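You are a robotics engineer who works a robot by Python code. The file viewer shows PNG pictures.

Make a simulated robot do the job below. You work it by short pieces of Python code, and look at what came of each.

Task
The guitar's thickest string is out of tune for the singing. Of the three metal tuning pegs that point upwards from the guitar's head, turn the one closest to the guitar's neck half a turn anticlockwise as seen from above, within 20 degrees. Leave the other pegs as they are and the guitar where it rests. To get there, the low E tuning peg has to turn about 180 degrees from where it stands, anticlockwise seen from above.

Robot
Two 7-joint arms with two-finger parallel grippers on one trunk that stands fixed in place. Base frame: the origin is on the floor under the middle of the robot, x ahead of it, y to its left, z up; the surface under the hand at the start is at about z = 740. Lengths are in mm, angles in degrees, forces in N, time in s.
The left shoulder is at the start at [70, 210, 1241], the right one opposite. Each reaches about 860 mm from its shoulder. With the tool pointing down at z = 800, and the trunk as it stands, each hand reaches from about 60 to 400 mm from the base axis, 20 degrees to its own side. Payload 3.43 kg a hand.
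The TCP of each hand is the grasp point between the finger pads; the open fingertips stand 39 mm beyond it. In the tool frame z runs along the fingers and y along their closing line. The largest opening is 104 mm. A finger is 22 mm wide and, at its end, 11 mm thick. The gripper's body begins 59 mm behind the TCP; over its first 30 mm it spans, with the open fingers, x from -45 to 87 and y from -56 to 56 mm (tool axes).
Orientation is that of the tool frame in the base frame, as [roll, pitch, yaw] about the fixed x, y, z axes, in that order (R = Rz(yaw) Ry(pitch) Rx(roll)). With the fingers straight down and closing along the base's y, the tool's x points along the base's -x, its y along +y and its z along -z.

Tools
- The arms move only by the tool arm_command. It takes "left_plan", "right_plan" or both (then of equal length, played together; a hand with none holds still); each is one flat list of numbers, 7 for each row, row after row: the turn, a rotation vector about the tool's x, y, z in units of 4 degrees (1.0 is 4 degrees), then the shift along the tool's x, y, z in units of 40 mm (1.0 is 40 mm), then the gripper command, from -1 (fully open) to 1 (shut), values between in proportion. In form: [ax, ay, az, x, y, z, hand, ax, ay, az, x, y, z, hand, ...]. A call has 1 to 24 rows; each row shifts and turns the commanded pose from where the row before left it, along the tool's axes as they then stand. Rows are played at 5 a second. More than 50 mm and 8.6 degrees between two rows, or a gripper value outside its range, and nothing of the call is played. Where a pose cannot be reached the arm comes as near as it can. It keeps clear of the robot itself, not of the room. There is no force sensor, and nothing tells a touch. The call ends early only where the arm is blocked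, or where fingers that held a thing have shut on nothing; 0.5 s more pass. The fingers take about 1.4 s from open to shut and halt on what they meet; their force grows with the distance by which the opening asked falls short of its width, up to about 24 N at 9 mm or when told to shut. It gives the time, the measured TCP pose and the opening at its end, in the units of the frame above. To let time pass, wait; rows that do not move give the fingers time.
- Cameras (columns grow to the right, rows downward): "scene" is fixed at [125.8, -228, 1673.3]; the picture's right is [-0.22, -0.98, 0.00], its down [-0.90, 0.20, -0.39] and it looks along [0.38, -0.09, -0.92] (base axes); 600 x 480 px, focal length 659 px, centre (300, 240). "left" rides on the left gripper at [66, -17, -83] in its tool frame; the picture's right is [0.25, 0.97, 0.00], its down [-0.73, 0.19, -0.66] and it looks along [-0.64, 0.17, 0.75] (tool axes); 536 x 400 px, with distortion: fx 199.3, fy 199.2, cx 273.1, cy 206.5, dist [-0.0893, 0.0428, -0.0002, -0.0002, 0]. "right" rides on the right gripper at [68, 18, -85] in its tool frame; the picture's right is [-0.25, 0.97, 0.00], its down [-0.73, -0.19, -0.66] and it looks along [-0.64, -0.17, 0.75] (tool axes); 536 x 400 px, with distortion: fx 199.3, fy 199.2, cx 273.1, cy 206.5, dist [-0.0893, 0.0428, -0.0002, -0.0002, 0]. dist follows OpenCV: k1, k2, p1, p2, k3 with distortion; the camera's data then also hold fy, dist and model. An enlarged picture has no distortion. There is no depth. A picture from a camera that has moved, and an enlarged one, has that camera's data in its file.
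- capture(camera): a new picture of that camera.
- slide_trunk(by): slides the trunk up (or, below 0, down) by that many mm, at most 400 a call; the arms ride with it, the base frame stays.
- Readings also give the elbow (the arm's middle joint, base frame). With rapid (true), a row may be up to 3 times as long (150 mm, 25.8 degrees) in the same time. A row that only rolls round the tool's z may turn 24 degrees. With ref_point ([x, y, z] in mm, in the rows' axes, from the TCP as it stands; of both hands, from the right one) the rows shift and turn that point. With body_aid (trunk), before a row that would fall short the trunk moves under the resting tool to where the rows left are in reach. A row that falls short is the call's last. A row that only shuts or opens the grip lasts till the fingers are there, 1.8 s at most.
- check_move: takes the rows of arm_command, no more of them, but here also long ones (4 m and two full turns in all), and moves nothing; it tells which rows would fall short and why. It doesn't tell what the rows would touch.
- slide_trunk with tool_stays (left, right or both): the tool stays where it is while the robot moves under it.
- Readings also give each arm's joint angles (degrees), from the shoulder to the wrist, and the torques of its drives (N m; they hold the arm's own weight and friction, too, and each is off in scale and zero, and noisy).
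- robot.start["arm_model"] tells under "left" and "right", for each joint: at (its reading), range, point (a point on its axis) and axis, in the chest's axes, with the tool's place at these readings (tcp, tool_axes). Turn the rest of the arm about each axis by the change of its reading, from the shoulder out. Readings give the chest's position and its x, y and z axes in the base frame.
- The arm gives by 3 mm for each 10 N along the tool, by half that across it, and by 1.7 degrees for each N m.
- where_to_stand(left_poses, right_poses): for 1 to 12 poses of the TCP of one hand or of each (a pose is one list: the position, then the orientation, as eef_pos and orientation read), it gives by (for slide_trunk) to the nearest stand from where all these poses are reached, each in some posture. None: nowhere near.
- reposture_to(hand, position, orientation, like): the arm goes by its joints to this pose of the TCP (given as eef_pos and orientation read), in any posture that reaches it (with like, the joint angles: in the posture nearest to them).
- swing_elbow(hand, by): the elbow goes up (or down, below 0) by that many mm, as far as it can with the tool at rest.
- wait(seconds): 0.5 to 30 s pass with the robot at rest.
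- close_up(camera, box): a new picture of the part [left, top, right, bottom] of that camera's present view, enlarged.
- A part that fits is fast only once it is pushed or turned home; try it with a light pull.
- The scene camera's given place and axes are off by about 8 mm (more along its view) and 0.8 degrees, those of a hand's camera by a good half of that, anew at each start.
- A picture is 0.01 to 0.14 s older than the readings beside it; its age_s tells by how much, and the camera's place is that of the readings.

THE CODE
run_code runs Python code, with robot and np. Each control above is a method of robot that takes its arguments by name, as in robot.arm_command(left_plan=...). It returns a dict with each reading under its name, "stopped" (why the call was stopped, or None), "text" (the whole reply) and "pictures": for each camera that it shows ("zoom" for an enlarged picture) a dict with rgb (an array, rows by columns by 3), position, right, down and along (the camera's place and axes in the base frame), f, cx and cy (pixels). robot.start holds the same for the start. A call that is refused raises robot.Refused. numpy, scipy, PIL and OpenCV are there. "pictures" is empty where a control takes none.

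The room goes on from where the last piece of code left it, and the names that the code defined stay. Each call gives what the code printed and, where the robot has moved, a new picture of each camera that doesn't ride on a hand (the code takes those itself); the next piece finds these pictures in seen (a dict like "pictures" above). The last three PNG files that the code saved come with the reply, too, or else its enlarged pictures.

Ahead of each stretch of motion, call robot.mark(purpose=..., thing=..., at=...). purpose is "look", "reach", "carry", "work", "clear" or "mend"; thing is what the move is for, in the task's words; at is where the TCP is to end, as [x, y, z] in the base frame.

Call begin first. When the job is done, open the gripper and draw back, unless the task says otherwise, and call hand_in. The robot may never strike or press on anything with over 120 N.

Request:
begin()

```text
The code runs in /workdir/runs/start0.
t: 0.0
left_eef_pos: [437.4, -87.2, 1142.4]
left_orientation: [179.9, -0.2, 180.0]
left_opening: 104.3
left_joint angles: [137.7, -9.0, -119.4, 94.6, -47.2, 43.7, -161.7]
left_joint torques: [16.48, 7.06, 4.4, -3.86, 0.05, -0.11, -0.03]
left_elbow: [314.1, 127.5, 1486.1]
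right_eef_pos: [397.0, -494.8, 1174.2]
right_orientation: [179.8, -0.1, -179.9]
right_opening: 103.9
right_joint angles: [-12.9, 131.9, 7.3, 98.7, -73.0, 38.5, 112.4]
right_joint torques: [10.34, 12.9, 4.72, -3.32, -0.04, 0.07, 0.05]
right_elbow: [153.9, -468.8, 1468.6]
trunk travel left (down, up): [-736.0, 204.0]
chest position: [2.7, -2.6, 1240.9]
chest axes: [[1.0, 0.0004, -0.0032], [-0.0004, 1.0, 0.0024], [0.0032, -0.0024, 1.0]]
at 0 s; pictures: scene
```

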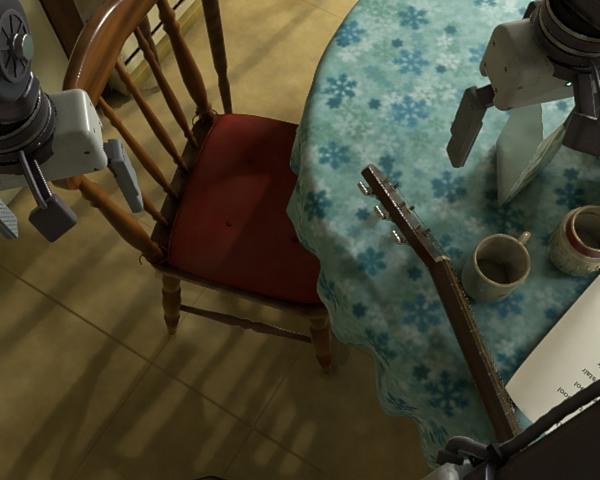

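```python
from PIL import Image
import json
print({k:v for k,v in robot.start.items() if k not in('pictures','text')})
def save(p,name,s=1):
    im=Image.fromarray(np.asarray(p['rgb']).astype(np.uint8))
    if s!=1: im=im.resize((int(im.width*s),int(im.height*s)),Image.LANCZOS)
    im.save(name)
def info(p): print({k:(v if k!='rgb' else v.shape) for k,v in p.items()})
z=robot.close_up(camera='scene',box=[340,150,480,280]); Z0=z['pictures']['zoom']; info(Z0); save(Z0,'z0.png')
l=robot.capture(camera='left')['pictures']['left']; info(l); save(l,'l0.png',2)
r=robot.capture(camera='right')['pictures']['right']; info(r); save(r,'r0.png',2)
```

```text
{'stopped': None, 't': 0.0, 'left_eef_pos': [437.4, -87.2, 1142.4], 'left_orientation': [179.9, -0.2, 180.0], 'left_opening': 104.3, 'left_joint angles': [137.7, -9.0, -119.4, 94.6, -47.2, 43.7, -161.7], 'left_joint torques': [16.48, 7.06, 4.4, -3.86, 0.05, -0.11, -0.03], 'left_elbow': [314.1, 127.5, 1486.1], 'right_eef_pos': [397.0, -494.8, 1174.2], 'right_orientation': [179.8, -0.1, -179.9], 'right_opening': 103.9, 'right_joint angles': [-12.9, 131.9, 7.3, 98.7, -73.0, 38.5, 112.4], 'right_joint torques': [10.34, 12.9, 4.72, -3.32, -0.04, 0.07, 0.05], 'right_elbow': [153.9, -468.8, 1468.6], 'trunk travel left (down, up)': [-736.0, 204.0], 'chest position': [2.7, -2.6, 1240.9], 'chest axes': [[1.0, 0.0004, -0.0032], [-0.0004, 1.0, 0.0024], [0.0032, -0.0024, 1.0]], 'arm_model': {'left': {'at': [137.69, -9.03, -119.44, 94.64, -47.2, 43.73, -161.69], 'range': [[-66.0, 170.0], [-23.0, 147.0], [-147.0, 147.0], [2.0, 144.0], [-84.0, 84.0], [-115.0, 115.0], [-172.0, 172.0]], 'point': [[66.0, 141.8, 0.1], [66.0, 212.5, -0.1], [136.6, 196.0, 78.0], [309.5, 131.3, 247.2], [378.9, -64.2, 159.6], [428.9, -80.8, 105.2], [429.2, -81.0, 50.2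]], 'axis': [[0.0, -1.0, 0.0024], [-0.7417, 0.0016, 0.6708], [-0.6625, 0.1552, -0.7329], [0.6976, 0.4842, -0.5281], [-0.6824, 0.2244, -0.6957], [0.3138, 0.9495, -0.0016], [-0.0054, 0.0035, 1.0]], 'slides': [False, False, False, False, False, False, False], 'tcp': [430.0, -81.5, -94.3], 'tool_axes': [[-1.0, -0.0003, -0.0054], [-0.0003, 1.0, -0.0035], [0.0054, -0.0035, -1.0]]}, 'right': {'at': [-12.95, 131.91, 7.32, 98.69, -73.04, 38.51, 112.36], 'range': [[-66.0, 170.0], [-23.0, 147.0], [-147.0, 147.0], [2.0, 144.0], [-84.0, 84.0], [-115.0, 115.0], [-172.0, 172.0]], 'point': [[66.0, -135.8, 0.8], [66.0, -206.5, 1.0], [81.7, -285.6, 70.6], [148.4, -467.6, 229.1], [370.3, -445.8, 198.1], [388.6, -489.6, 139.1], [388.9, -489.7, 84.1]], 'axis': [[0.0, -1.0, 0.0024], [-0.9753, 0.0005, 0.2209], [0.1476, -0.7426, 0.6533], [0.0389, 0.6644, 0.7464], [0.2953, -0.7212, 0.6266], [0.9244, 0.3813, 0.0033], [0.005, -0.0035, -1.0]], 'slides': [False, False, False, False, False, False, False], 'tcp': [389.6, -490.2, -60.4], 'tool_axes': [[-1.0, -0.001, -0.005], [-0.001, 1.0, -0.0035], [0.005, -0.0035, -1.0]]}}}
{'position': array([ 125.8, -228. , 1673.3]), 'right': array([-0.2211, -0.9752,  0.    ]), 'down': array([-0.8965,  0.2033, -0.3936]), 'along': array([ 0.3838, -0.087 , -0.9193]), 'f': 2434.7, 'cx': -106.2, 'cy': 332.3, 'age_s': 0.063, 'rgb': (480, 600, 3)}
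{'position': array([ 372.1, -104. , 1227.8]), 'right': array([-0.2544,  0.9671,  0.0015]), 'down': array([0.7295, 0.1909, 0.6569]), 'along': array([ 0.635 ,  0.1682, -0.754 ]), 'f': 199.3, 'cx': 273.1, 'cy': 206.5, 'fy': 199.2, 'dist': array([-0.0893,  0.0428, -0.0002, -0.0002,  0.    ]), 'model': 'radial', 'age_s': 0.037, 'rgb': (400, 536, 3)}
{'position': array([ 330.3, -477.1, 1259.8]), 'right': array([0.2515, 0.9678, 0.0026]), 'down': array([ 0.731 , -0.1916,  0.655 ]), 'along': array([ 0.6345, -0.1628, -0.7556]), 'f': 199.3, 'cx': 273.1, 'cy': 206.5, 'fy': 199.2, 'dist': array([-0.0893,  0.0428, -0.0002, -0.0002,  0.    ]), 'model': 'radial', 'age_s': 0.046, 'rgb': (400, 536, 3)}
at 0 s; pictures: z0.png, l0.png, r0.png
```

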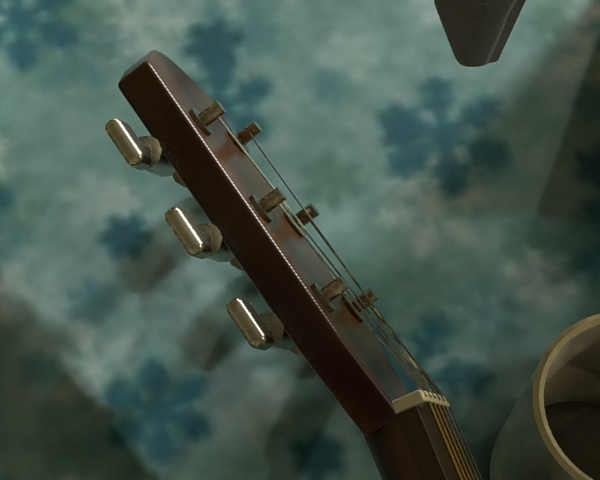

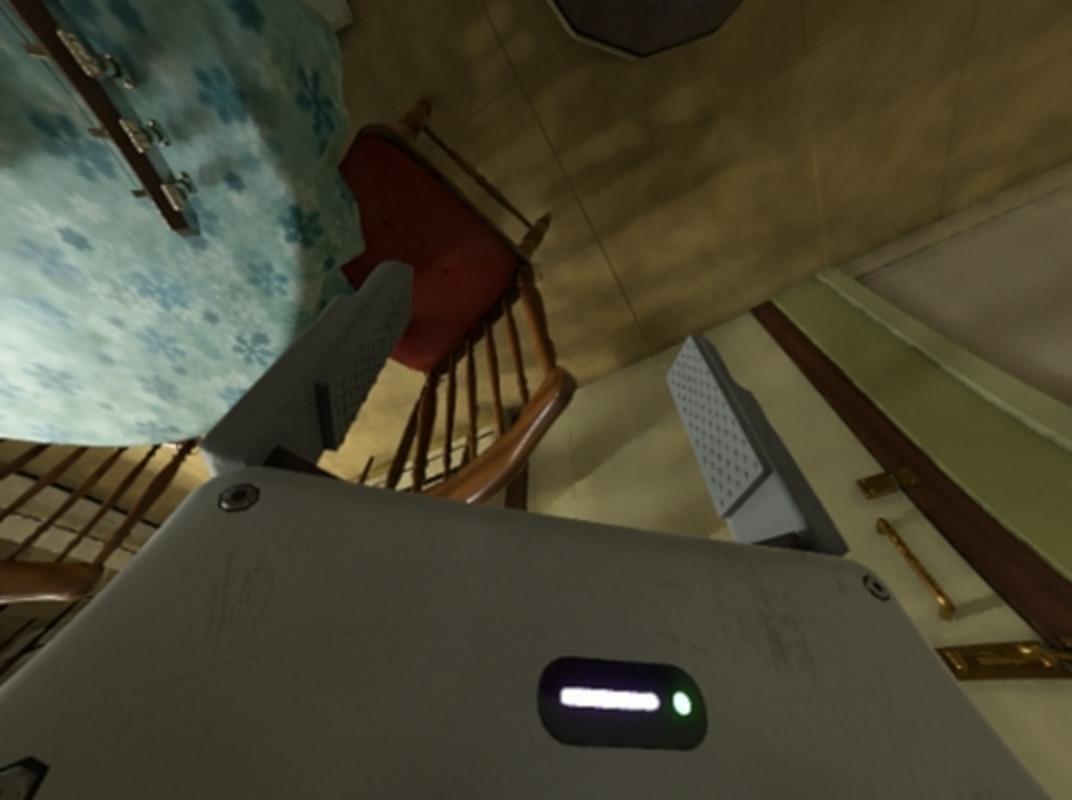

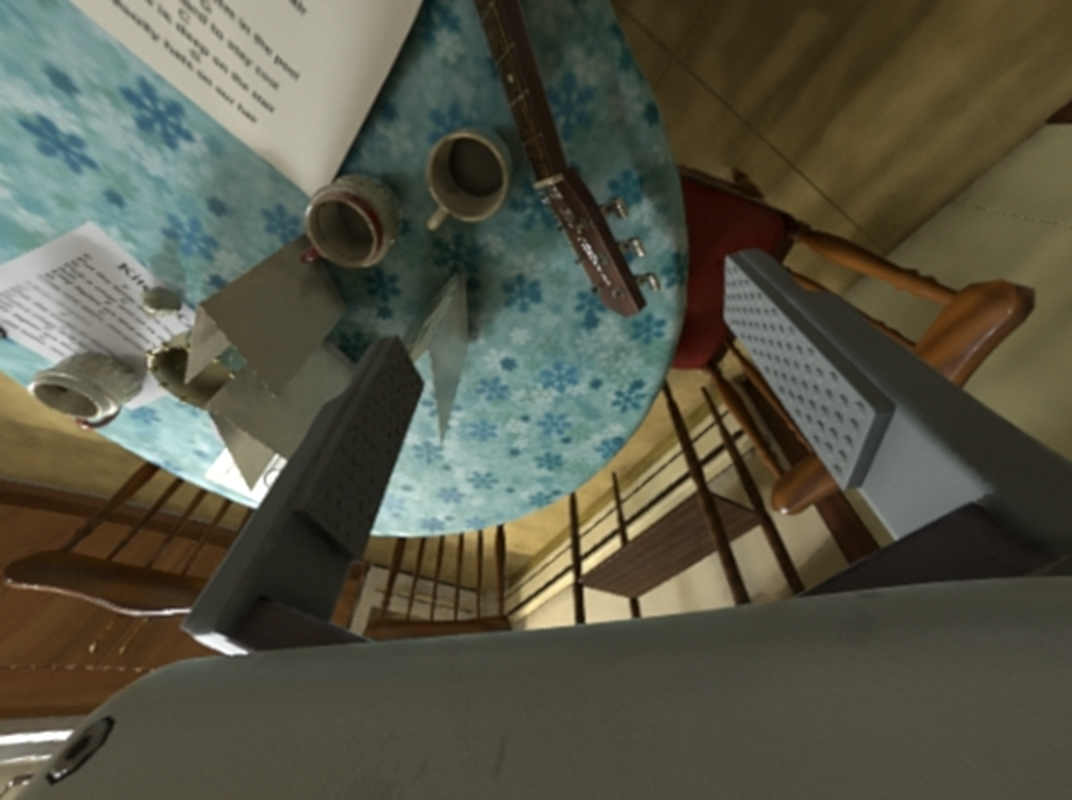

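```python
ZS=robot.close_up(camera='scene',box=[350,170,450,250])['pictures']['zoom']; info(ZS); save(ZS,'zs.png',2)
ZL=robot.close_up(camera='left',box=[5,0,125,120])['pictures']['zoom']; info(ZL); save(ZL,'zl.png',2)
ZR=robot.close_up(camera='right',box=[260,80,350,165])['pictures']['zoom']; info(ZR); save(ZR,'zr.png',2)
```

```text
{'position': array([ 125.8, -228. , 1673.3]), 'right': array([-0.2211, -0.9752,  0.    ]), 'down': array([-0.8965,  0.2033, -0.3936]), 'along': array([ 0.3838, -0.087 , -0.9193]), 'f': 3956.4, 'cx': -300.0, 'cy': 420.0, 'age_s': 0.063, 'rgb': (480, 600, 3)}
{'position': array([ 372.1, -104. , 1227.8]), 'right': array([-0.2544,  0.9671,  0.0015]), 'down': array([0.7295, 0.1909, 0.6569]), 'along': array([ 0.635 ,  0.1682, -0.754 ]), 'f': 630.0, 'cx': 934.1, 'cy': 670.4, 'age_s': 0.037, 'rgb': (396, 536, 3)}
{'position': array([ 330.3, -477.1, 1259.8]), 'right': array([0.2515, 0.9678, 0.0026]), 'down': array([ 0.731 , -0.1916,  0.655 ]), 'along': array([ 0.6345, -0.1628, -0.7556]), 'f': 877.5, 'cx': 121.7, 'cy': 579.1, 'age_s': 0.046, 'rgb': (396, 536, 3)}
at 0 s; pictures: zs.png, zl.png, zr.png
```

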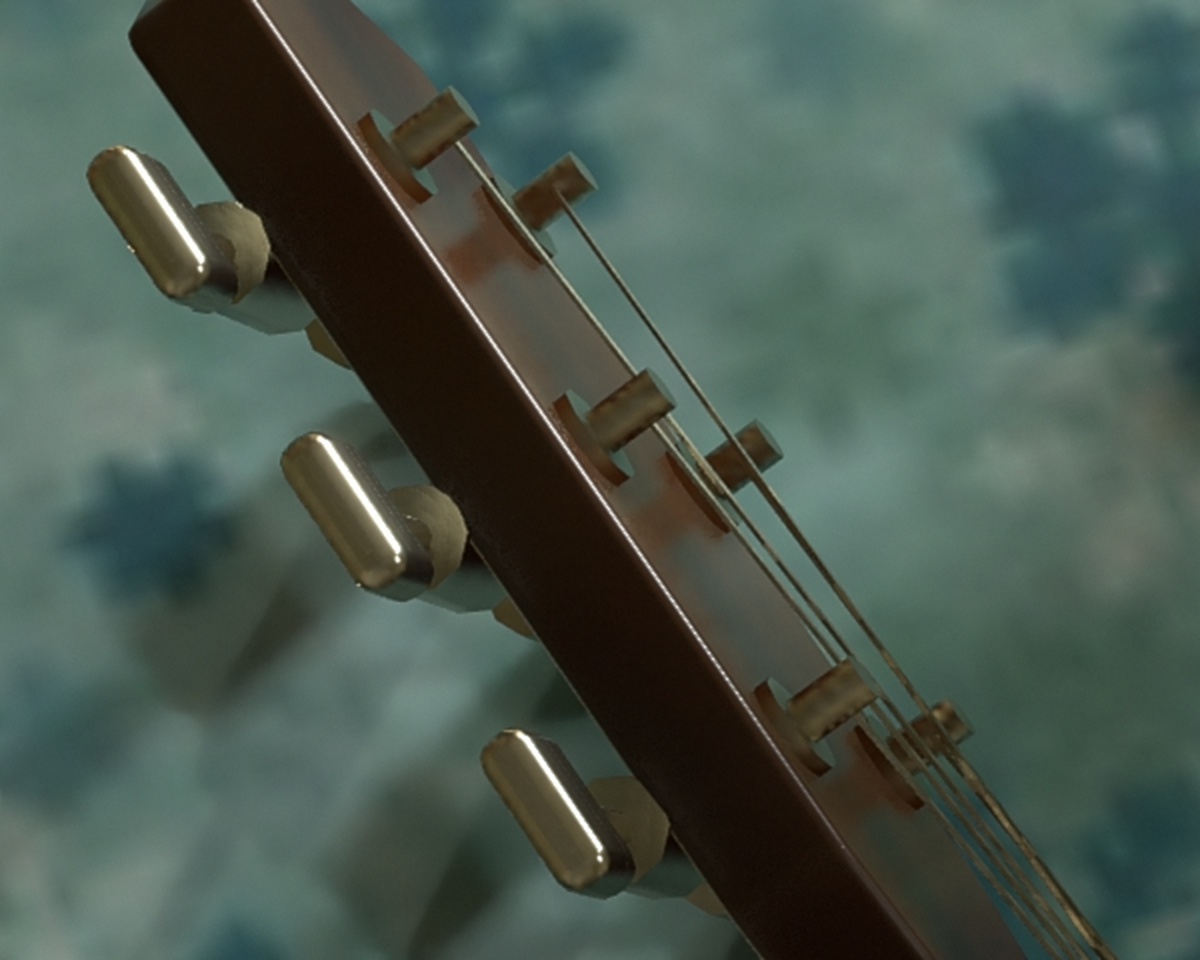

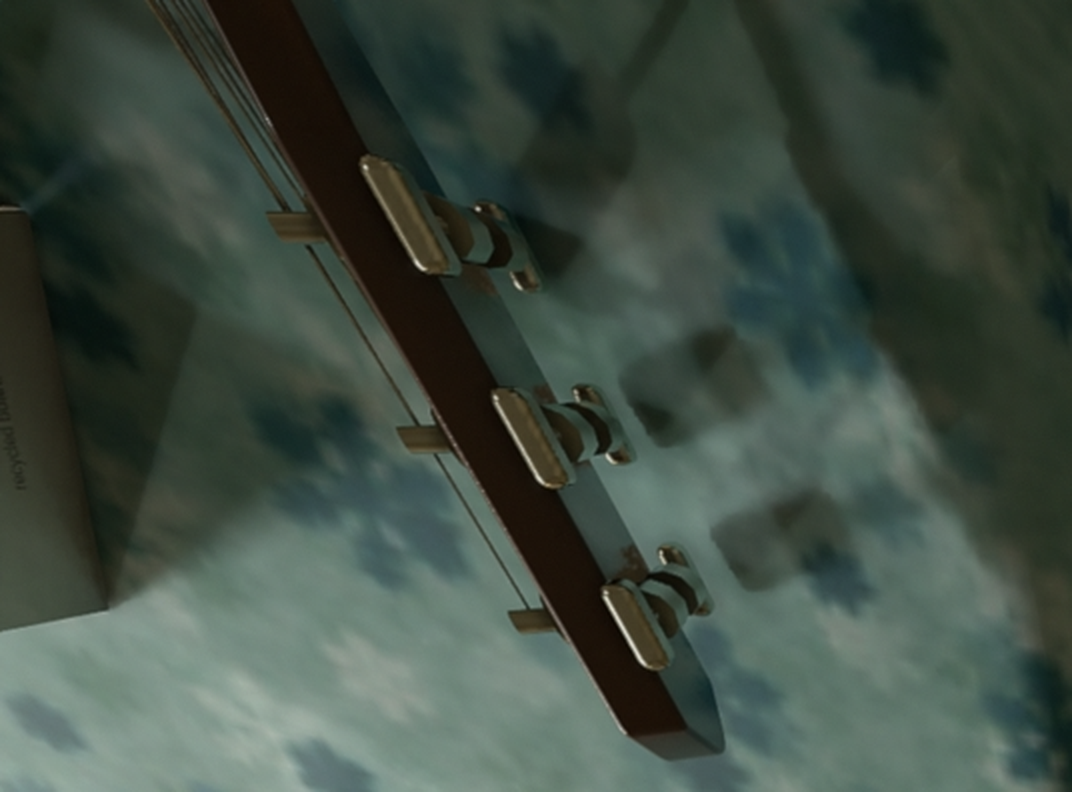

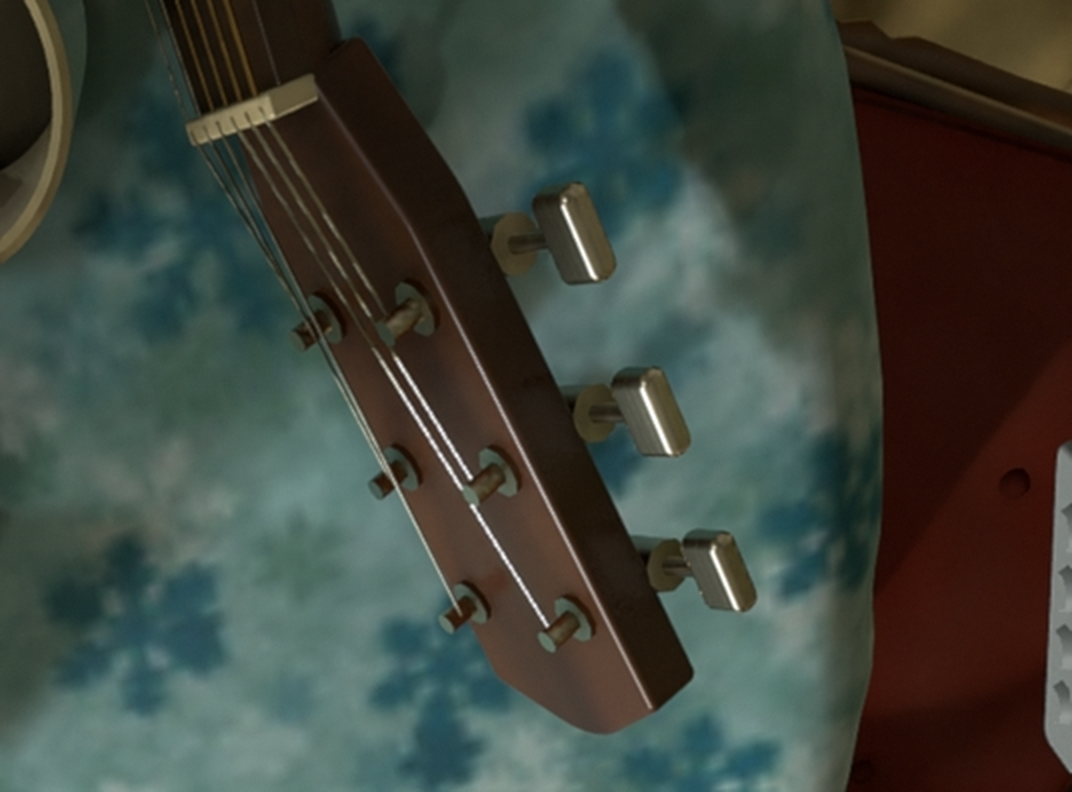

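```python
def ray(p,u,v,s=1):
    u=(u+.5)/s-.5; v=(v+.5)/s-.5
    d=p['along']+p['right']*(u-p['cx'])/p['f']+p['down']*(v-p['cy'])/p.get('fy',p['f'])
    return np.array(p['position'],float), d/np.linalg.norm(d)
def tri(rs):
    A=np.zeros((3,3));b=np.zeros(3)
    for o,d in rs:
        M=np.eye(3)-np.outer(d,d);A+=M;b+=M@o
    x=np.linalg.solve(A,b)
    return x,[round(float(np.linalg.norm(np.cross(x-o,d))),1) for o,d in rs]
def proj(p,X,s=1):
    d=np.array(X)-p['position']; z=d@p['along']
    return np.array([(p['cx']+p['f']*(d@p['right'])/z+.5)*s-.5,(p['cy']+p.get('fy',p['f'])*(d@p['down'])/z+.5)*s-.5])
pts={'E':[(545,808),(402,215),(589,232)],'A':[(343,510),(530,438),(666,412)],'D':[(146,220),(635,627),(734,572)],
'Eend1':[(505,738),(371,160),(574,186)],'Eend2':[(587,882),(435,271),(605,278)],
'postE':[(860,680),(272,227),(385,330)],'postA':[(660,390),(402,440),(472,493)],'postD':[(463,107),(513,622),(547,641)],
}
P={}
for k,v in pts.items():
    rs=[ray(c,*uv,2) for c,uv in zip((ZS,ZL,ZR),v)]
    P[k],e=tri(rs); print(k,P[k].round(1),e,'| SL',tri(rs[:2])[0].round(1),'SR',tri([rs[0],rs[2]])[0].round(1),'LR',tri(rs[1:])[0].round(1),tri(rs[1:])[1])
```

```text
E [ 448.2 -431.   840.4] [4.6, 4.6, 5.3] | SL [ 454.2 -439.2  828.1] SR [ 438.7 -430.4  862.8] LR [ 448.2 -428.2  840.4] [4.3, 4.3]
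A [ 488.9 -418.5  842.4] [4.2, 3.6, 4.3] | SL [ 494.9 -425.6  831.3] SR [ 479.6 -418.4  861.3] LR [ 488.8 -416.   842.4] [3.3, 3.3]
D [ 529.2 -406.1  845.2] [3.4, 2.8, 3.4] | SL [ 534.8 -411.7  836.1] SR [ 521.2 -406.4  859.3] LR [ 529.1 -404.   845.1] [2.5, 2.5]
Eend1 [ 443.1 -429.7  847.2] [11.3, 2.8, 10.4] | SL [ 448.2 -429.1  848.5] SR [ 436.2 -429.4  870.2] LR [ 438.9 -430.3  840.7] [4.7, 4.7]
Eend2 [ 453.2 -431.8  835. ] [14.4, 10.0, 6.9] | SL [ 460.5 -449.1  807.4] SR [ 438.3 -430.8  864.4] LR [ 458.1 -425.9  840. ] [3.9, 3.9]
postE [ 462.7 -477.4  821.5] [3.7, 4.4, 5.4] | SL [ 468.1 -484.4  812.4] SR [ 452.2 -474.5  845.7] LR [ 462.4 -475.1  821.7] [4.5, 4.5]
postA [ 503.1 -464.1  825.3] [3.7, 3.5, 4.5] | SL [ 508.6 -470.7  816.4] SR [ 492.6 -462.1  846.3] LR [ 502.8 -461.8  825.5] [3.5, 3.5]
postD [ 543.6 -451.4  828.4] [3.1, 2.5, 3.4] | SL [ 548.5 -456.7  821.1] SR [ 534.8 -450.3  843.8] LR [ 543.3 -449.5  828.6] [2.5, 2.5]
at 0 s; pictures: none, as the robot has not moved
```

```python
ZL2=robot.close_up(camera='left',box=[10,0,90,60])['pictures']['zoom']; info(ZL2); save(ZL2,'zl.png',2)
ZR2=robot.close_up(camera='right',box=[275,85,335,130])['pictures']['zoom']; info(ZR2); save(ZR2,'zr.png',2)
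S0=robot.capture(camera='scene')['pictures']['scene']; save(S0,'s0.png',2)
```

```text
{'position': array([ 372.1, -104. , 1227.8]), 'right': array([-0.2544,  0.9671,  0.0015]), 'down': array([0.7295, 0.1909, 0.6569]), 'along': array([ 0.635 ,  0.1682, -0.754 ]), 'f': 1228.6, 'cx': 1637.7, 'cy': 1286.1, 'age_s': 0.037, 'rgb': (396, 536, 3)}
{'position': array([ 330.3, -477.1, 1259.8]), 'right': array([0.2515, 0.9678, 0.0026]), 'down': array([ 0.731 , -0.1916,  0.655 ]), 'along': array([ 0.6345, -0.1628, -0.7556]), 'f': 1630.7, 'cx': -2.2, 'cy': 1029.6, 'age_s': 0.046, 'rgb': (396, 536, 3)}
at 0 s; pictures: zl.png, zr.png, s0.png
```

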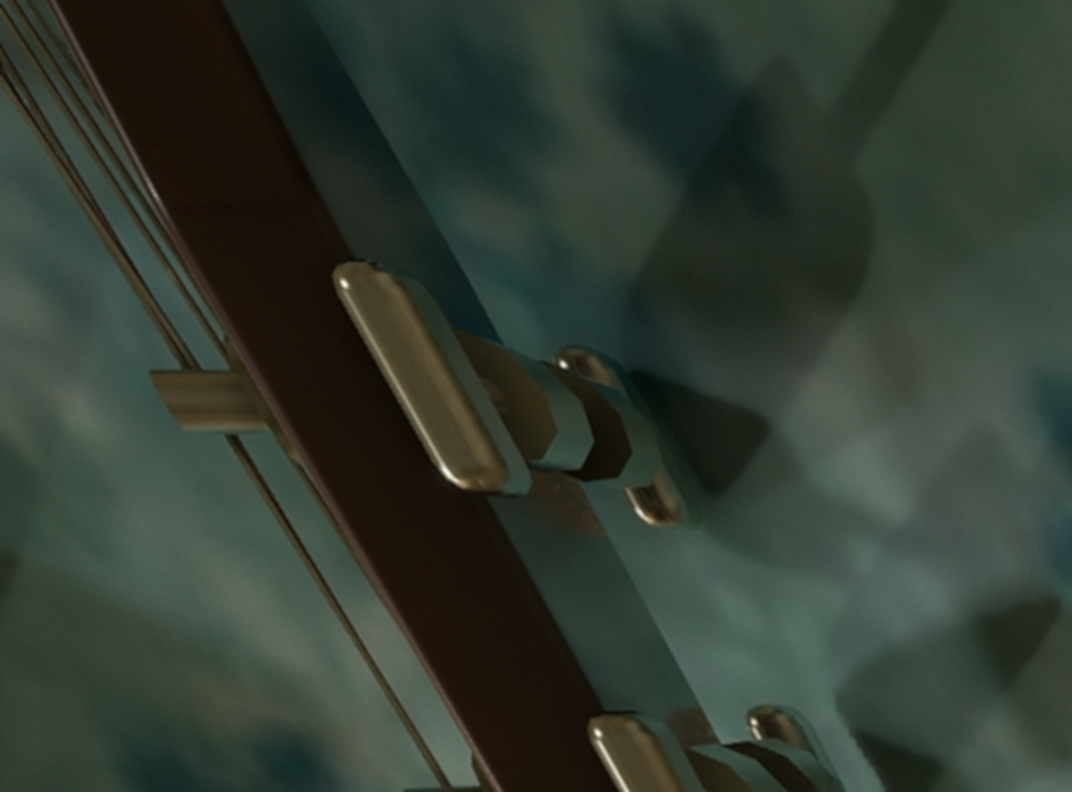

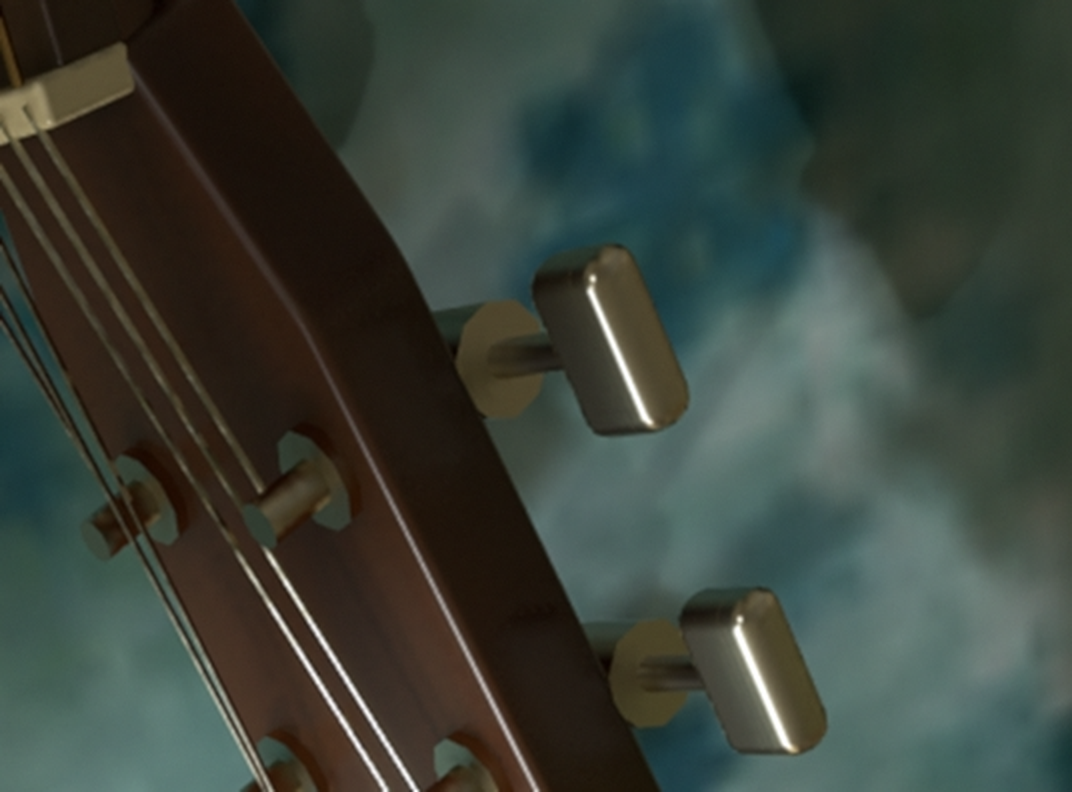

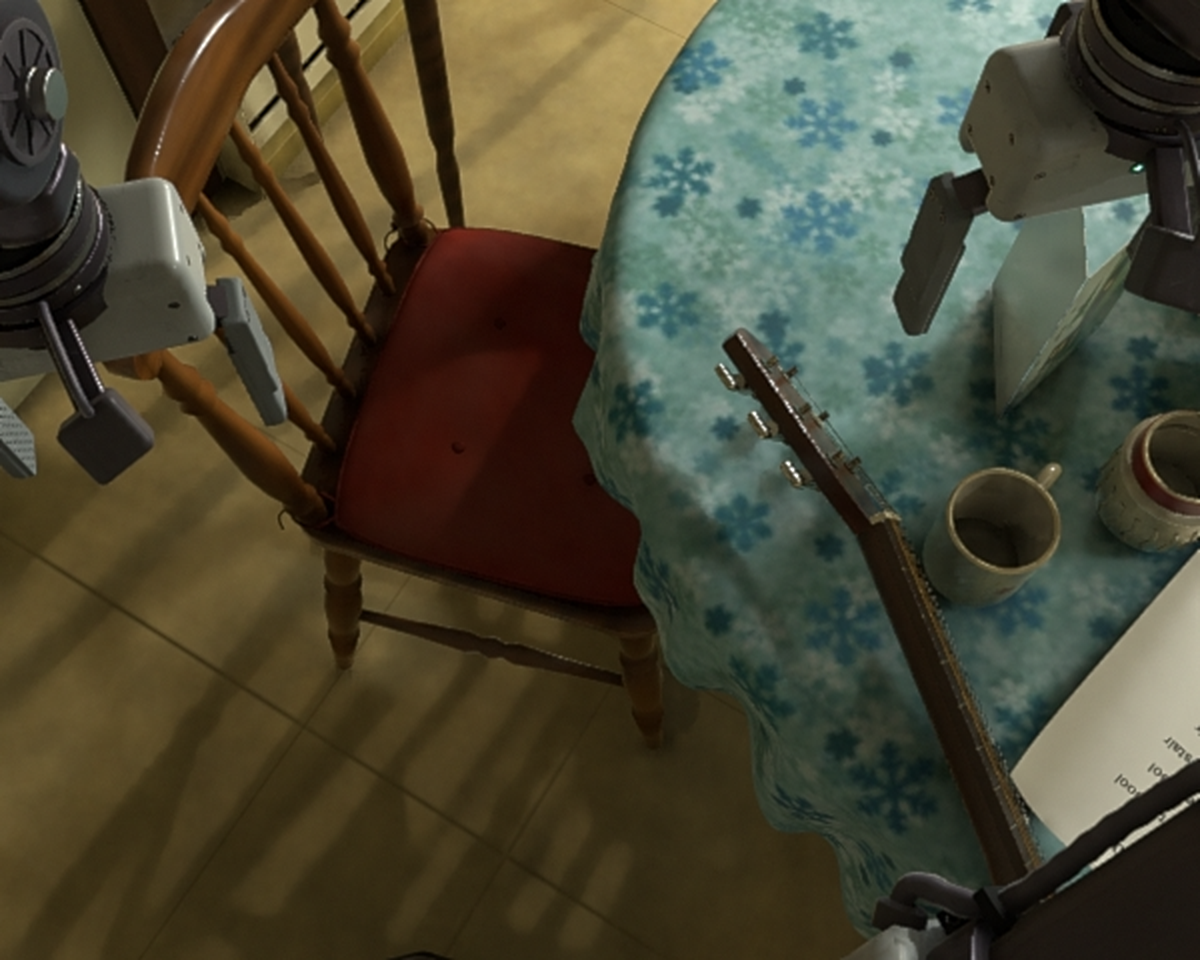

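```python
def plane(c,a,b,s=2):
    n=np.cross(ray(c,*a,s)[1],ray(c,*b,s)[1]); return n/np.linalg.norm(n)
nR=plane(ZR2,(497,359),(642,336)); nL=plane(ZL2,(417,377),(622,438)); nS=plane(ZS,(545,808),(615,832))
for a,b in((nR,nL),(nR,nS),(nL,nS)):
    d=np.cross(a,b); s=np.linalg.norm(d); d/=s; d*=np.sign(d[2]); print(d.round(3),s.round(2))
ax=np.linalg.svd(np.array([nR,nL,nS]))[2][-1]; ax*=np.sign(ax[2]); print(ax)
row=P['D']-P['E']; row/=np.linalg.norm(row); print(row,row@ax)
for n in (nR,nL,nS):
    d=np.cross(n,row); d/=np.linalg.norm(d); d*=np.sign(d[2]); print('perp row',d.round(3))
# posts lower
for k,a,b in (('pE_low',(957,718),(300,339)),('pA_low',(767,440),(377,489)),('pD_low',(583,171),(447,622)),('pE',(860,680),(385,330)),('pA',(660,390),(472,493)),('pD',(463,107),(547,641))):
    print(k,tri([ray(ZS,*a,2),ray(ZR,*b,2)]))
print(tri([ray(ZR2,497,359,2),ray(ZL2,490,398,2)]), tri([ray(ZR2,642,336,2),ray(ZL2,417,377,2)]))
```

```text
[-0.189  0.394  0.9  ] 0.11
[-0.173  0.462  0.87 ] 0.47
[-0.183  0.451  0.873] 0.56
[-0.17911625  0.45457201  0.87251456]
[0.95401843 0.29436462 0.05655347] 0.012273439944622147
perp row [-0.183  0.421  0.888]
perp row [-0.185  0.43   0.884]
perp row [-0.189  0.444  0.876]
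pE_low (array([ 458.84532815, -494.558261  ,  811.20276498]), [1.3, 1.3])
pA_low (array([ 500.73283808, -484.11802192,  806.92821027]), [1.6, 1.6])
pD_low (array([ 542.47786698, -473.2482597 ,  803.56981453]), [1.9, 1.9])
pE (array([ 452.23183468, -474.47016814,  845.71508536]), [1.6, 1.6])
pA (array([ 492.61092669, -462.12664252,  846.27625465]), [1.6, 1.6])
pD (array([ 534.82553232, -450.32675039,  843.84348956]), [1.6, 1.6])
(array([ 453.56839324, -442.4302124 ,  813.92869236]), [4.4, 4.4]) (array([ 448.12688071, -427.74019837,  840.86317713]), [4.3, 4.3])
at 0 s; pictures: none, as the robot has not moved
```

```python
FA=robot.close_up(camera='right',box=[140,155,240,295])['pictures']['zoom']; info(FA); save(FA,'fa.png',2)
FB=robot.close_up(camera='right',box=[345,115,465,255])['pictures']['zoom']; info(FB); save(FB,'fb.png',2)
FS=robot.close_up(camera='scene',box=[420,75,540,175])['pictures']['zoom']; info(FS); save(FS,'fs.png',2)
```

```text
{'position': array([ 330.3, -477.1, 1259.8]), 'right': array([0.2515, 0.9678, 0.0026]), 'down': array([ 0.731 , -0.1916,  0.655 ]), 'along': array([ 0.6345, -0.1628, -0.7556]), 'f': 541.1, 'cx': 501.4, 'cy': 144.7, 'age_s': 0.046, 'rgb': (396, 536, 3)}
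{'position': array([ 330.3, -477.1, 1259.8]), 'right': array([0.2515, 0.9678, 0.0026]), 'down': array([ 0.731 , -0.1916,  0.655 ]), 'along': array([ 0.6345, -0.1628, -0.7556]), 'f': 537.1, 'cx': -101.6, 'cy': 258.2, 'age_s': 0.046, 'rgb': (396, 536, 3)}
{'position': array([ 125.8, -228. , 1673.3]), 'right': array([-0.2211, -0.9752,  0.    ]), 'down': array([-0.8965,  0.2033, -0.3936]), 'along': array([ 0.3838, -0.087 , -0.9193]), 'f': 3165.1, 'cx': -564.0, 'cy': 792.0, 'age_s': 0.063, 'rgb': (480, 600, 3)}
at 0 s; pictures: fa.png, fb.png, fs.png
```

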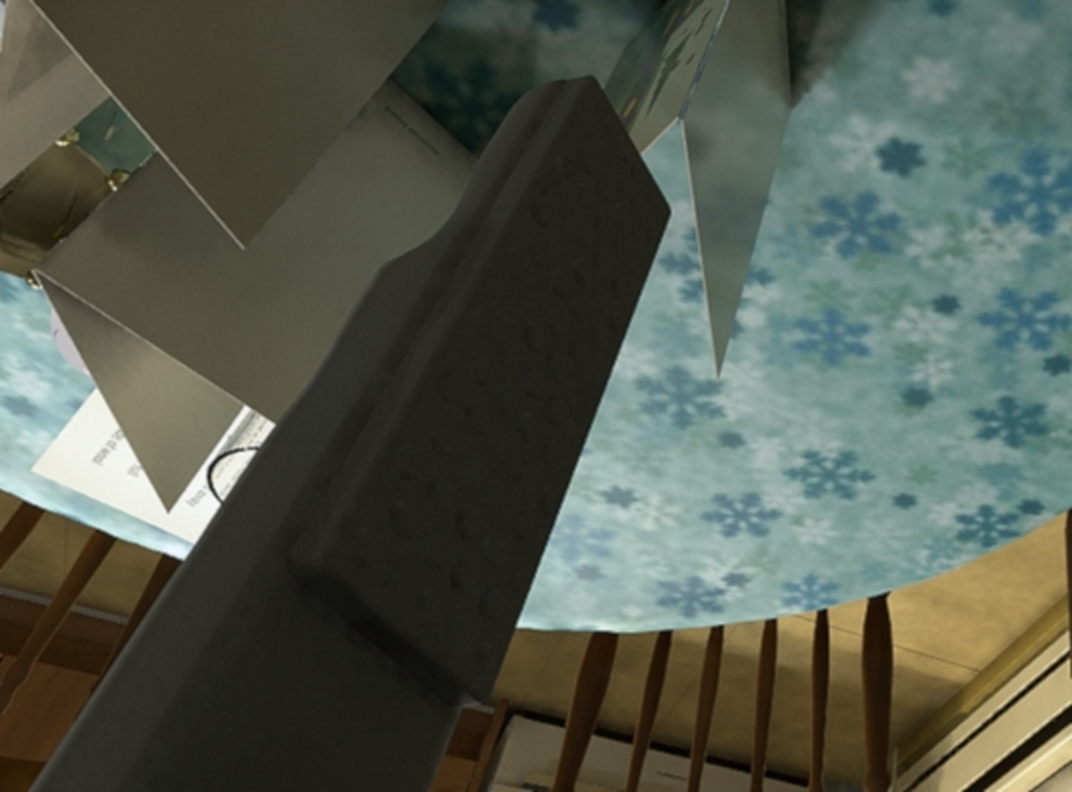

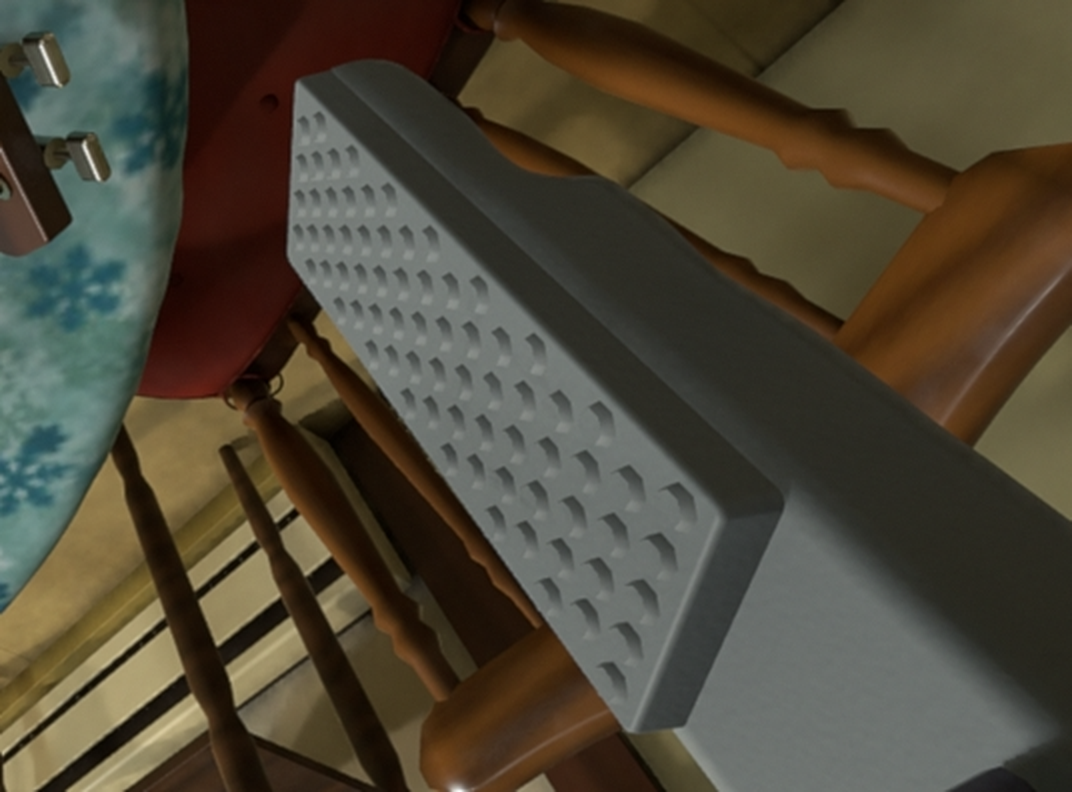

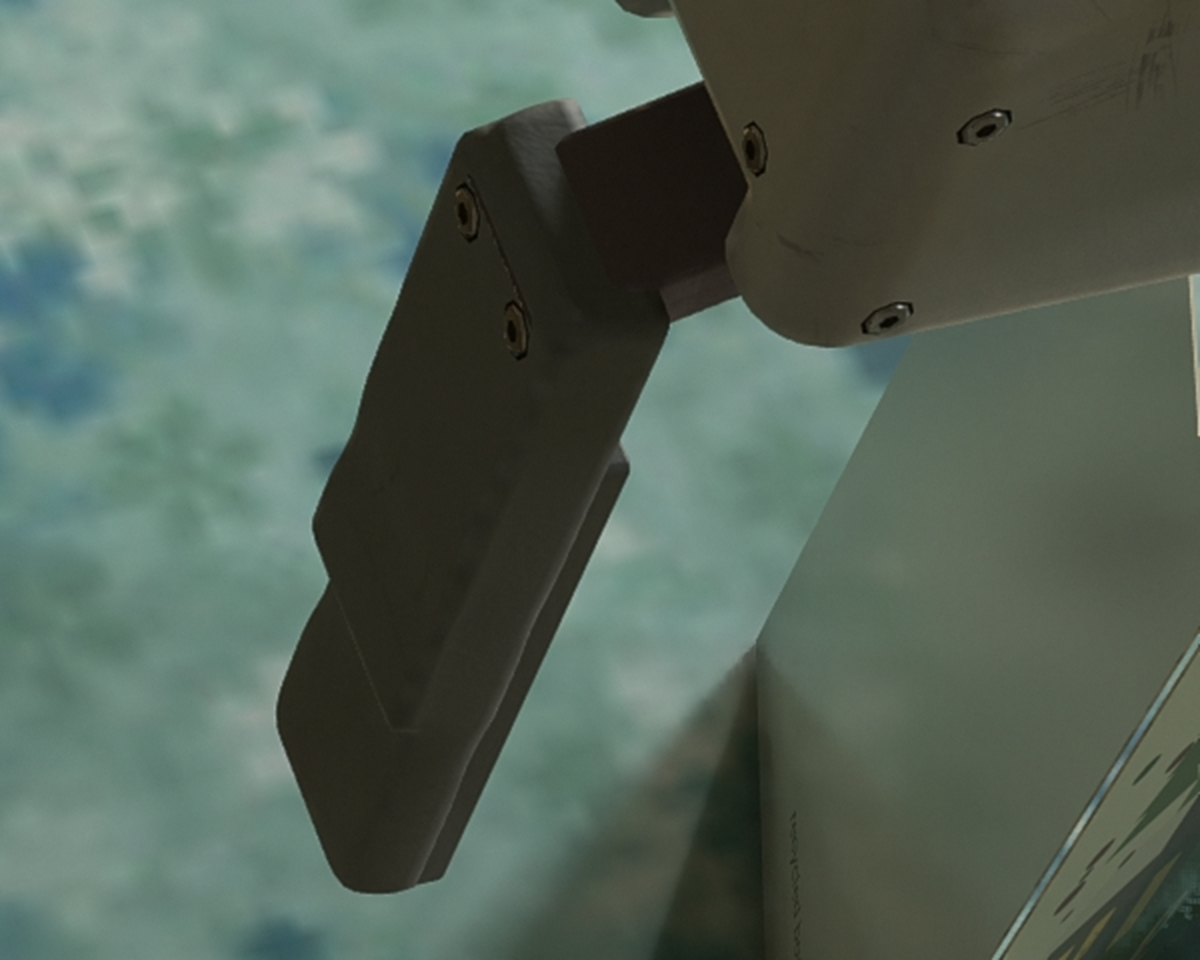

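```python
from scipy.spatial.transform import Rotation as Rot
def Rm(o): return Rot.from_euler('xyz',o,degrees=True).as_matrix()
p0=np.array(robot.start['right_eef_pos']); R0=Rm(robot.start['right_orientation'])
def tray(c,uv,p,R,s=2):
    o,d=ray(c,*uv,s); return R.T@(o-p),R.T@d
for c,y,L in((FA,-52,[(594,77),(671,211),(318,567),(488,700)]),(FB,52,[(297,81),(287,257),(723,517),(631,733)])):
    for uv in L:
        o,d=tray(c,uv,p0,R0); print((o+d*(y-o[1])/d[1]).round(1))
print(o)
ax=np.array([-0.183,0.44,0.879]); ax/=np.linalg.norm(ax)
rw=row-ax*(row@ax); rw/=np.linalg.norm(rw)
Rg=np.column_stack([-rw,np.cross(-ax,-rw),-ax]); print(Rg,Rot.from_matrix(Rg).as_euler('xyz',degrees=True))
top=np.array([448,-430,841.])
def rows_from(poses,grips,p,R):
    out=[]
    for (q,Q),g in zip(poses,grips):
        rv=Rot.from_matrix(R.T@Q).as_rotvec(degrees=True)/4
        sh=R.T@(q-p)/40
        out+=list(rv)+list(sh)+[g]; p,R=q,Q
    return [float(x) for x in out]
Rz=lambda a:Rot.from_euler('z',a,degrees=True).as_matrix()
poses=[(top+ax*(39+35),Rg),(top+ax*(39-12),Rg)]+[(top+ax*27,Rg@Rz(-a)) for a in range(20,181,20)]+[(top+ax*130,Rg@Rz(-180))]
r=robot.check_move(right_plan=rows_from(poses,[0]*len(poses),p0,R0)); print(r['text'])
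```

```text
[ 10.7 -52.   39.7]
[-11.9 -52.   39.6]
[ 10.8 -52.  -35.8]
[-12.5 -52.  -34.8]
[23.9 52.  10.4]
[ 6.1 52.  11.1]
[ 23.4  52.  -47.1]
[  6.1  52.  -46.8]
[ 66.81830466  18.11467104 -85.42079873]
[[-0.95487911 -0.23389708  0.18302471]
 [-0.29232318  0.84905528 -0.44005941]
 [-0.05246949 -0.4737059  -0.87911869]] [-151.68235633    3.00766121 -162.97874759]
right hand would fall short: row 2, 3, 4, 5, 6, 7, 8, 9, 10, 11 (row 2: joint 1, 2 at its end (1 is at the shoulder); short by 36.0 mm and 0.0 degrees; another posture of the arm reaches the last pose; with body_aid the robot looks for a place from which the rows are in reach)
at 0 s; pictures: scene
```

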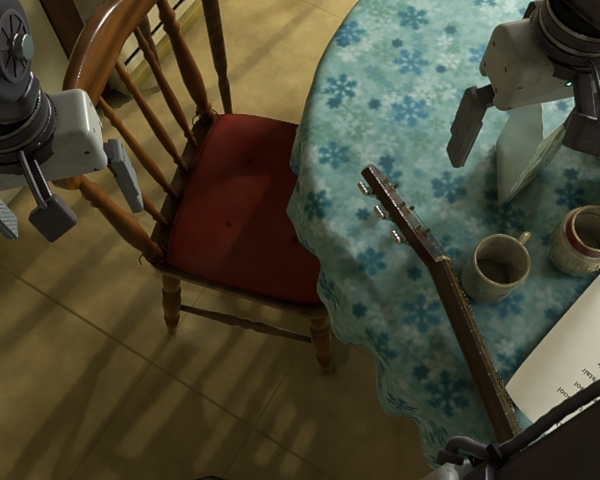

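```python
from scipy.optimize import least_squares
def tcam(c,p,R):
    d=dict(c); d['position']=R.T@(c['position']-p)
    for k in('right','down','along'): d[k]=R.T@c[k]
    return d
def adj(c,x):
    d=dict(c); Q=Rot.from_rotvec(x[3:6],degrees=True).as_matrix(); d['position']=c['position']+x[:3]
    for k in('right','down','along'): d[k]=Q@c[k]
    return d
fobs=[(tcam(FA,p0,R0),-52,[(594,77),(671,211),(318,567),(488,700)]),(tcam(FB,p0,R0),52,[(297,81),(287,257),(723,517),(631,733)])]
def fres(x):
    w,zb=x[6:8]; out=[]
    for c,y,L in fobs:
        cc=adj(c,x)
        for X,uv in zip([(w,y,39),(-w,y,39),(w,y,zb),(-w,y,zb)],L):
            if uv is not None: out+=list((proj(cc,X,2)-uv)/2)
    return np.r_[out,x[:3]/5,x[3:6]/.5,(w-11)/.5]
s=least_squares(fres,np.r_[np.zeros(6),11,-35]); print(s.x.round(2),(s.fun*2).round(1)); xc=s.x
AM=robot.start['arm_model']; CP=np.array(robot.start['chest position']); CA=np.array(robot.start['chest axes']).T
def fk(h,q,dz=0,full=False):
    m=AM[h]; R=np.eye(3); t=np.zeros(3); pts=[]
    for a0,pt,a,qi in zip(m['at'],m['point'],m['axis'],q):
        pt=np.array(pt); a=np.array(a)/np.linalg.norm(a); Q=Rot.from_rotvec(a*np.radians(qi-a0)).as_matrix()
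        pts.append(CP+[0,0,dz]+CA@(R@pt+t))
        t=R@(pt-Q@pt)+t; R=R@Q
    p=CP+[0,0,dz]+CA@(R@np.array(m['tcp'])+t); RR=CA@R@np.array(m['tool_axes']).T
    return (p,RR,pts) if full else (p,RR)
def ik(h,p,R,q0,dz=0):
    rg=np.array(AM[h]['range'])
    def f(q):
        a,B=fk(h,q,dz); return np.r_[a-p,Rot.from_matrix(R.T@B).as_rotvec(degrees=True)*3,(q-q0)*0.01]
    s=least_squares(f,np.clip(q0,rg[:,0]+.1,rg[:,1]-.1),bounds=(rg[:,0],rg[:,1])); return s.x,np.linalg.norm(s.fun[:6])
for dz in(0,-50,-100,-150,-200,-300):
    q=np.array(AM['right']['at'])
    rv=Rot.from_matrix(R0.T@Rg).as_rotvec()
    for t in np.linspace(0,1,10)[1:]:
        q,e=ik('right',p0+(top+ax*27-p0)*t,R0@Rot.from_rotvec(rv*t).as_matrix(),q,dz*t)
    print(dz,q.round(0),round(e,1),fk('right',q,dz,True)[2][3].round(0))
eul=lambda R:[float(v) for v in Rot.from_matrix(R).as_euler('xyz',degrees=True)]
print(robot.where_to_stand(right_poses=[[float(v) for v in p]+eul(R) for p,R in poses])['text'])
```

```text
[-4.890e+00 -6.170e+00  1.104e+01  4.000e-02 -3.500e-01  2.000e-02
  1.035e+01 -2.922e+01] [-1.4 -0.8 -0.1 -0.4  4.4 -2.1 -3.8  3.7 -0.4 -0.3  1.7 -0.5 -1.4 -1.7
  0.6  2.2 -2.  -2.5  4.4  0.1 -1.4  0.1 -2.6]
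0 [-66. 147.  10. 114. -38. -22. 141.] 17.2 [ 356. -398. 1336.]
-50 [-63. 145.  19. 117. -54. -21. 145.] 0.0 [ 345. -406. 1299.]
-100 [-54. 144.  19. 121. -57. -16. 144.] 0.0 [ 324. -410. 1289.]
-150 [-46. 144.  19. 123. -60. -10. 143.] 0.0 [ 298. -411. 1275.]
-200 [-37. 144.  19. 124. -62.  -3. 140.] 0.0 [ 269. -410. 1257.]
-300 [-23. 146.  20. 120. -67.  12. 132.] 0.0 [ 214. -397. 1207.]
by: 0.0
at 0 s; pictures: scene
```

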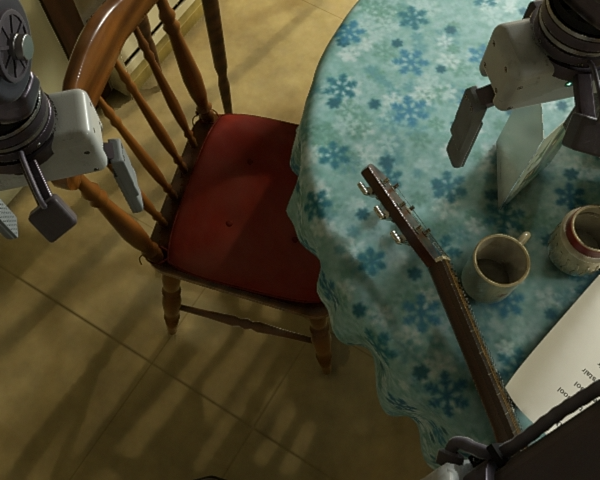

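```python
import cv2
def rayd(c,u,v,s=2):
    u=(u+.5)/s-.5; v=(v+.5)/s-.5
    K=np.array([[c['f'],0,c['cx']],[0,c['fy'],c['cy']],[0,0,1]])
    x,y=cv2.undistortPoints(np.array([[[u,v]]],float),K,np.array(c['dist']))[0,0]
    d=c['along']+c['right']*x+c['down']*y; return c['position'],d/np.linalg.norm(d)
L0=robot.capture(camera='left')['pictures']['left']; RR0=robot.capture(camera='right')['pictures']['right']
print('chair corner',tri([rayd(L0,565,378),rayd(RR0,1030,295)]))
print('mug rim',tri([ray(S0,1003,520,2),rayd(RR0,467,175)]))
print('card top',tri([ray(S0,1087,281,2),rayd(RR0,428,349)]))
rng=np.random.default_rng(0); rg=np.array(AM['right']['range'])
for dz in (0,-120):
  sols=[]
  for i in range(60):
    q,e=ik('right',top+ax*27,Rg,rng.uniform(rg[:,0],rg[:,1]),dz)
    if e<1: sols.append(q)
  sols.sort(key=lambda q:q[1])
  print(dz)
  for q in sols: print(q.round(0),fk('right',q,dz,True)[2][3].round(0))
```

```text
chair corner (array([629.45412172, -15.22119205, 860.13686823]), [3.9, 3.9])
mug rim (array([ 376.85346846, -559.44930354,  861.53902925]), [1.9, 1.9])
card top (array([ 492.94792723, -631.09983659,  946.28147742]), [2.8, 2.8])
0
[  48.  -23.   58.  109.   81.  -34. -170.] [ 331.  -94. 1029.]
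[  46.  -22.   55.  108.   84.  -35. -169.] [ 326. -100. 1020.]
[ 93. -19. 129. 113.  25. -20. 172.] [ 413. -116. 1242.]
[ 93. -19. 129. 113.  25. -20. 172.] [ 413. -116. 1242.]
[ 93. -19. 129. 113.  25. -20. 172.] [ 413. -116. 1242.]
[ 93. -19. 129. 113.  25. -20. 172.] [ 413. -116. 1242.]
[ 93. -19. 129. 113.  25. -20. 172.] [ 413. -116. 1242.]
[103.  -9. 147. 114.   8. -19. 165.] [ 419. -171. 1294.]
[103.  -9. 147. 114.   8. -19. 165.] [ 419. -171. 1294.]
[  19.    0.   40.  110.  -74. -115.    8.] [ 207. -231.  913.]
[   8.   16.   16.  113.  -29. -109.   -7.] [ 145. -313.  909.]
[   6.   22.    7.  114.  -11. -108.  -13.] [ 134. -346.  918.]
[   6.   28.   -1.  114.    5. -108.  -19.] [ 130. -374.  931.]
[   6.   31.   -6.  114.   14. -108.  -22.] [ 131. -389.  940.]
[   7.   35.  -14.  113.   25. -109.  -27.] [ 136. -409.  954.]
[   7.   36.  -14.  113.   26. -109.  -27.] [ 136. -409.  954.]
[ 103.   42. -147.  111.  -61.  -27.  141.] [ 342. -435. 1280.]
[ 103.   42. -147.  111.  -61.  -27.  141.] [ 342. -435. 1280.]
[ 103.   42. -147.  111.  -61.  -27.  141.] [ 342. -435. 1280.]
[  24.   50.  -51.  110.   71. -114.  -42.] [ 186. -466. 1024.]
[  25.   51.  -54.  110.   74. -115.  -43.] [ 190. -468. 1029.]
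[  91.   51. -123.  109.  -77.  -33.  136.] [ 312. -470. 1229.]
[  88.   52. -117.  109.  -80.  -34.  135.] [ 306. -474. 1217.]
[  84.   53. -111.  109.  -84.  -35.  134.] [ 300. -478. 1205.]
[  83.   54. -110.  109.  -84.  -35.  134.] [ 300. -478. 1204.]
[  83.   54. -110.  109.  -84.  -35.  134.] [ 300. -478. 1204.]
[  83.   54. -110.  109.  -84.  -35.  134.] [ 300. -478. 1204.]
[  83.   54. -110.  109.  -84.  -35.  134.] [ 300. -478. 1204.]
[  83.   54. -110.  109.  -84.  -35.  134.] [ 300. -478. 1204.]
[  83.   54. -110.  109.  -84.  -35.  134.] [ 300. -478. 1204.]
[  83.   54. -110.  109.  -84.  -35.  134.] [ 300. -478. 1204.]
[  83.   54. -110.  109.  -84.  -35.  134.] [ 300. -478. 1204.]
-120
[107. -23. 118. 123.  39. -11. 160.] [ 396.  -95. 1205.]
[107. -23. 118. 123.  39. -11. 160.] [ 396.  -95. 1205.]
[107. -23. 118. 123.  39. -11. 160.] [ 396.  -95. 1205.]
[107. -23. 118. 123.  39. -11. 160.] [ 396.  -95. 1205.]
[107. -23. 118. 123.  39. -11. 160.] [ 396.  -95. 1205.]
[107. -23. 118. 123.  39. -11. 160.] [ 396.  -95. 1205.]
[110. -21. 123. 123.  34. -11. 159.] [ 394. -103. 1221.]
[124.  -8. 147. 123.   7. -10. 154.] [ 378. -176. 1295.]
[124.  -8. 147. 123.   7. -10. 154.] [ 378. -176. 1295.]
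[ 115.   51. -131.  120.  -84.  -18.  141.] [ 294. -472. 1205.]
[ 115.   51. -131.  120.  -84.  -18.  141.] [ 294. -472. 1205.]
[ 115.   51. -131.  120.  -84.  -18.  141.] [ 294. -472. 1205.]
[ 115.   51. -131.  120.  -84.  -18.  141.] [ 294. -472. 1205.]
[ 115.   51. -131.  120.  -84.  -18.  141.] [ 294. -472. 1205.]
[ 115.   51. -131.  120.  -84.  -18.  141.] [ 294. -472. 1205.]
[-57. 134.  35. 121. -73. -16. 142.] [ 301. -450. 1242.]
[-51. 143.  20. 122. -59. -14. 144.] [ 313. -413. 1282.]
[-50. 147.  15. 122. -53. -13. 144.] [ 318. -396. 1294.]
[-50. 147.  15. 122. -53. -13. 144.] [ 318. -396. 1294.]
[-50. 147.  15. 122. -53. -13. 144.] [ 318. -396. 1294.]
[-50. 147.  15. 122. -53. -13. 144.] [ 318. -396. 1294.]
at 0 s; pictures: none, as the robot has not moved
```

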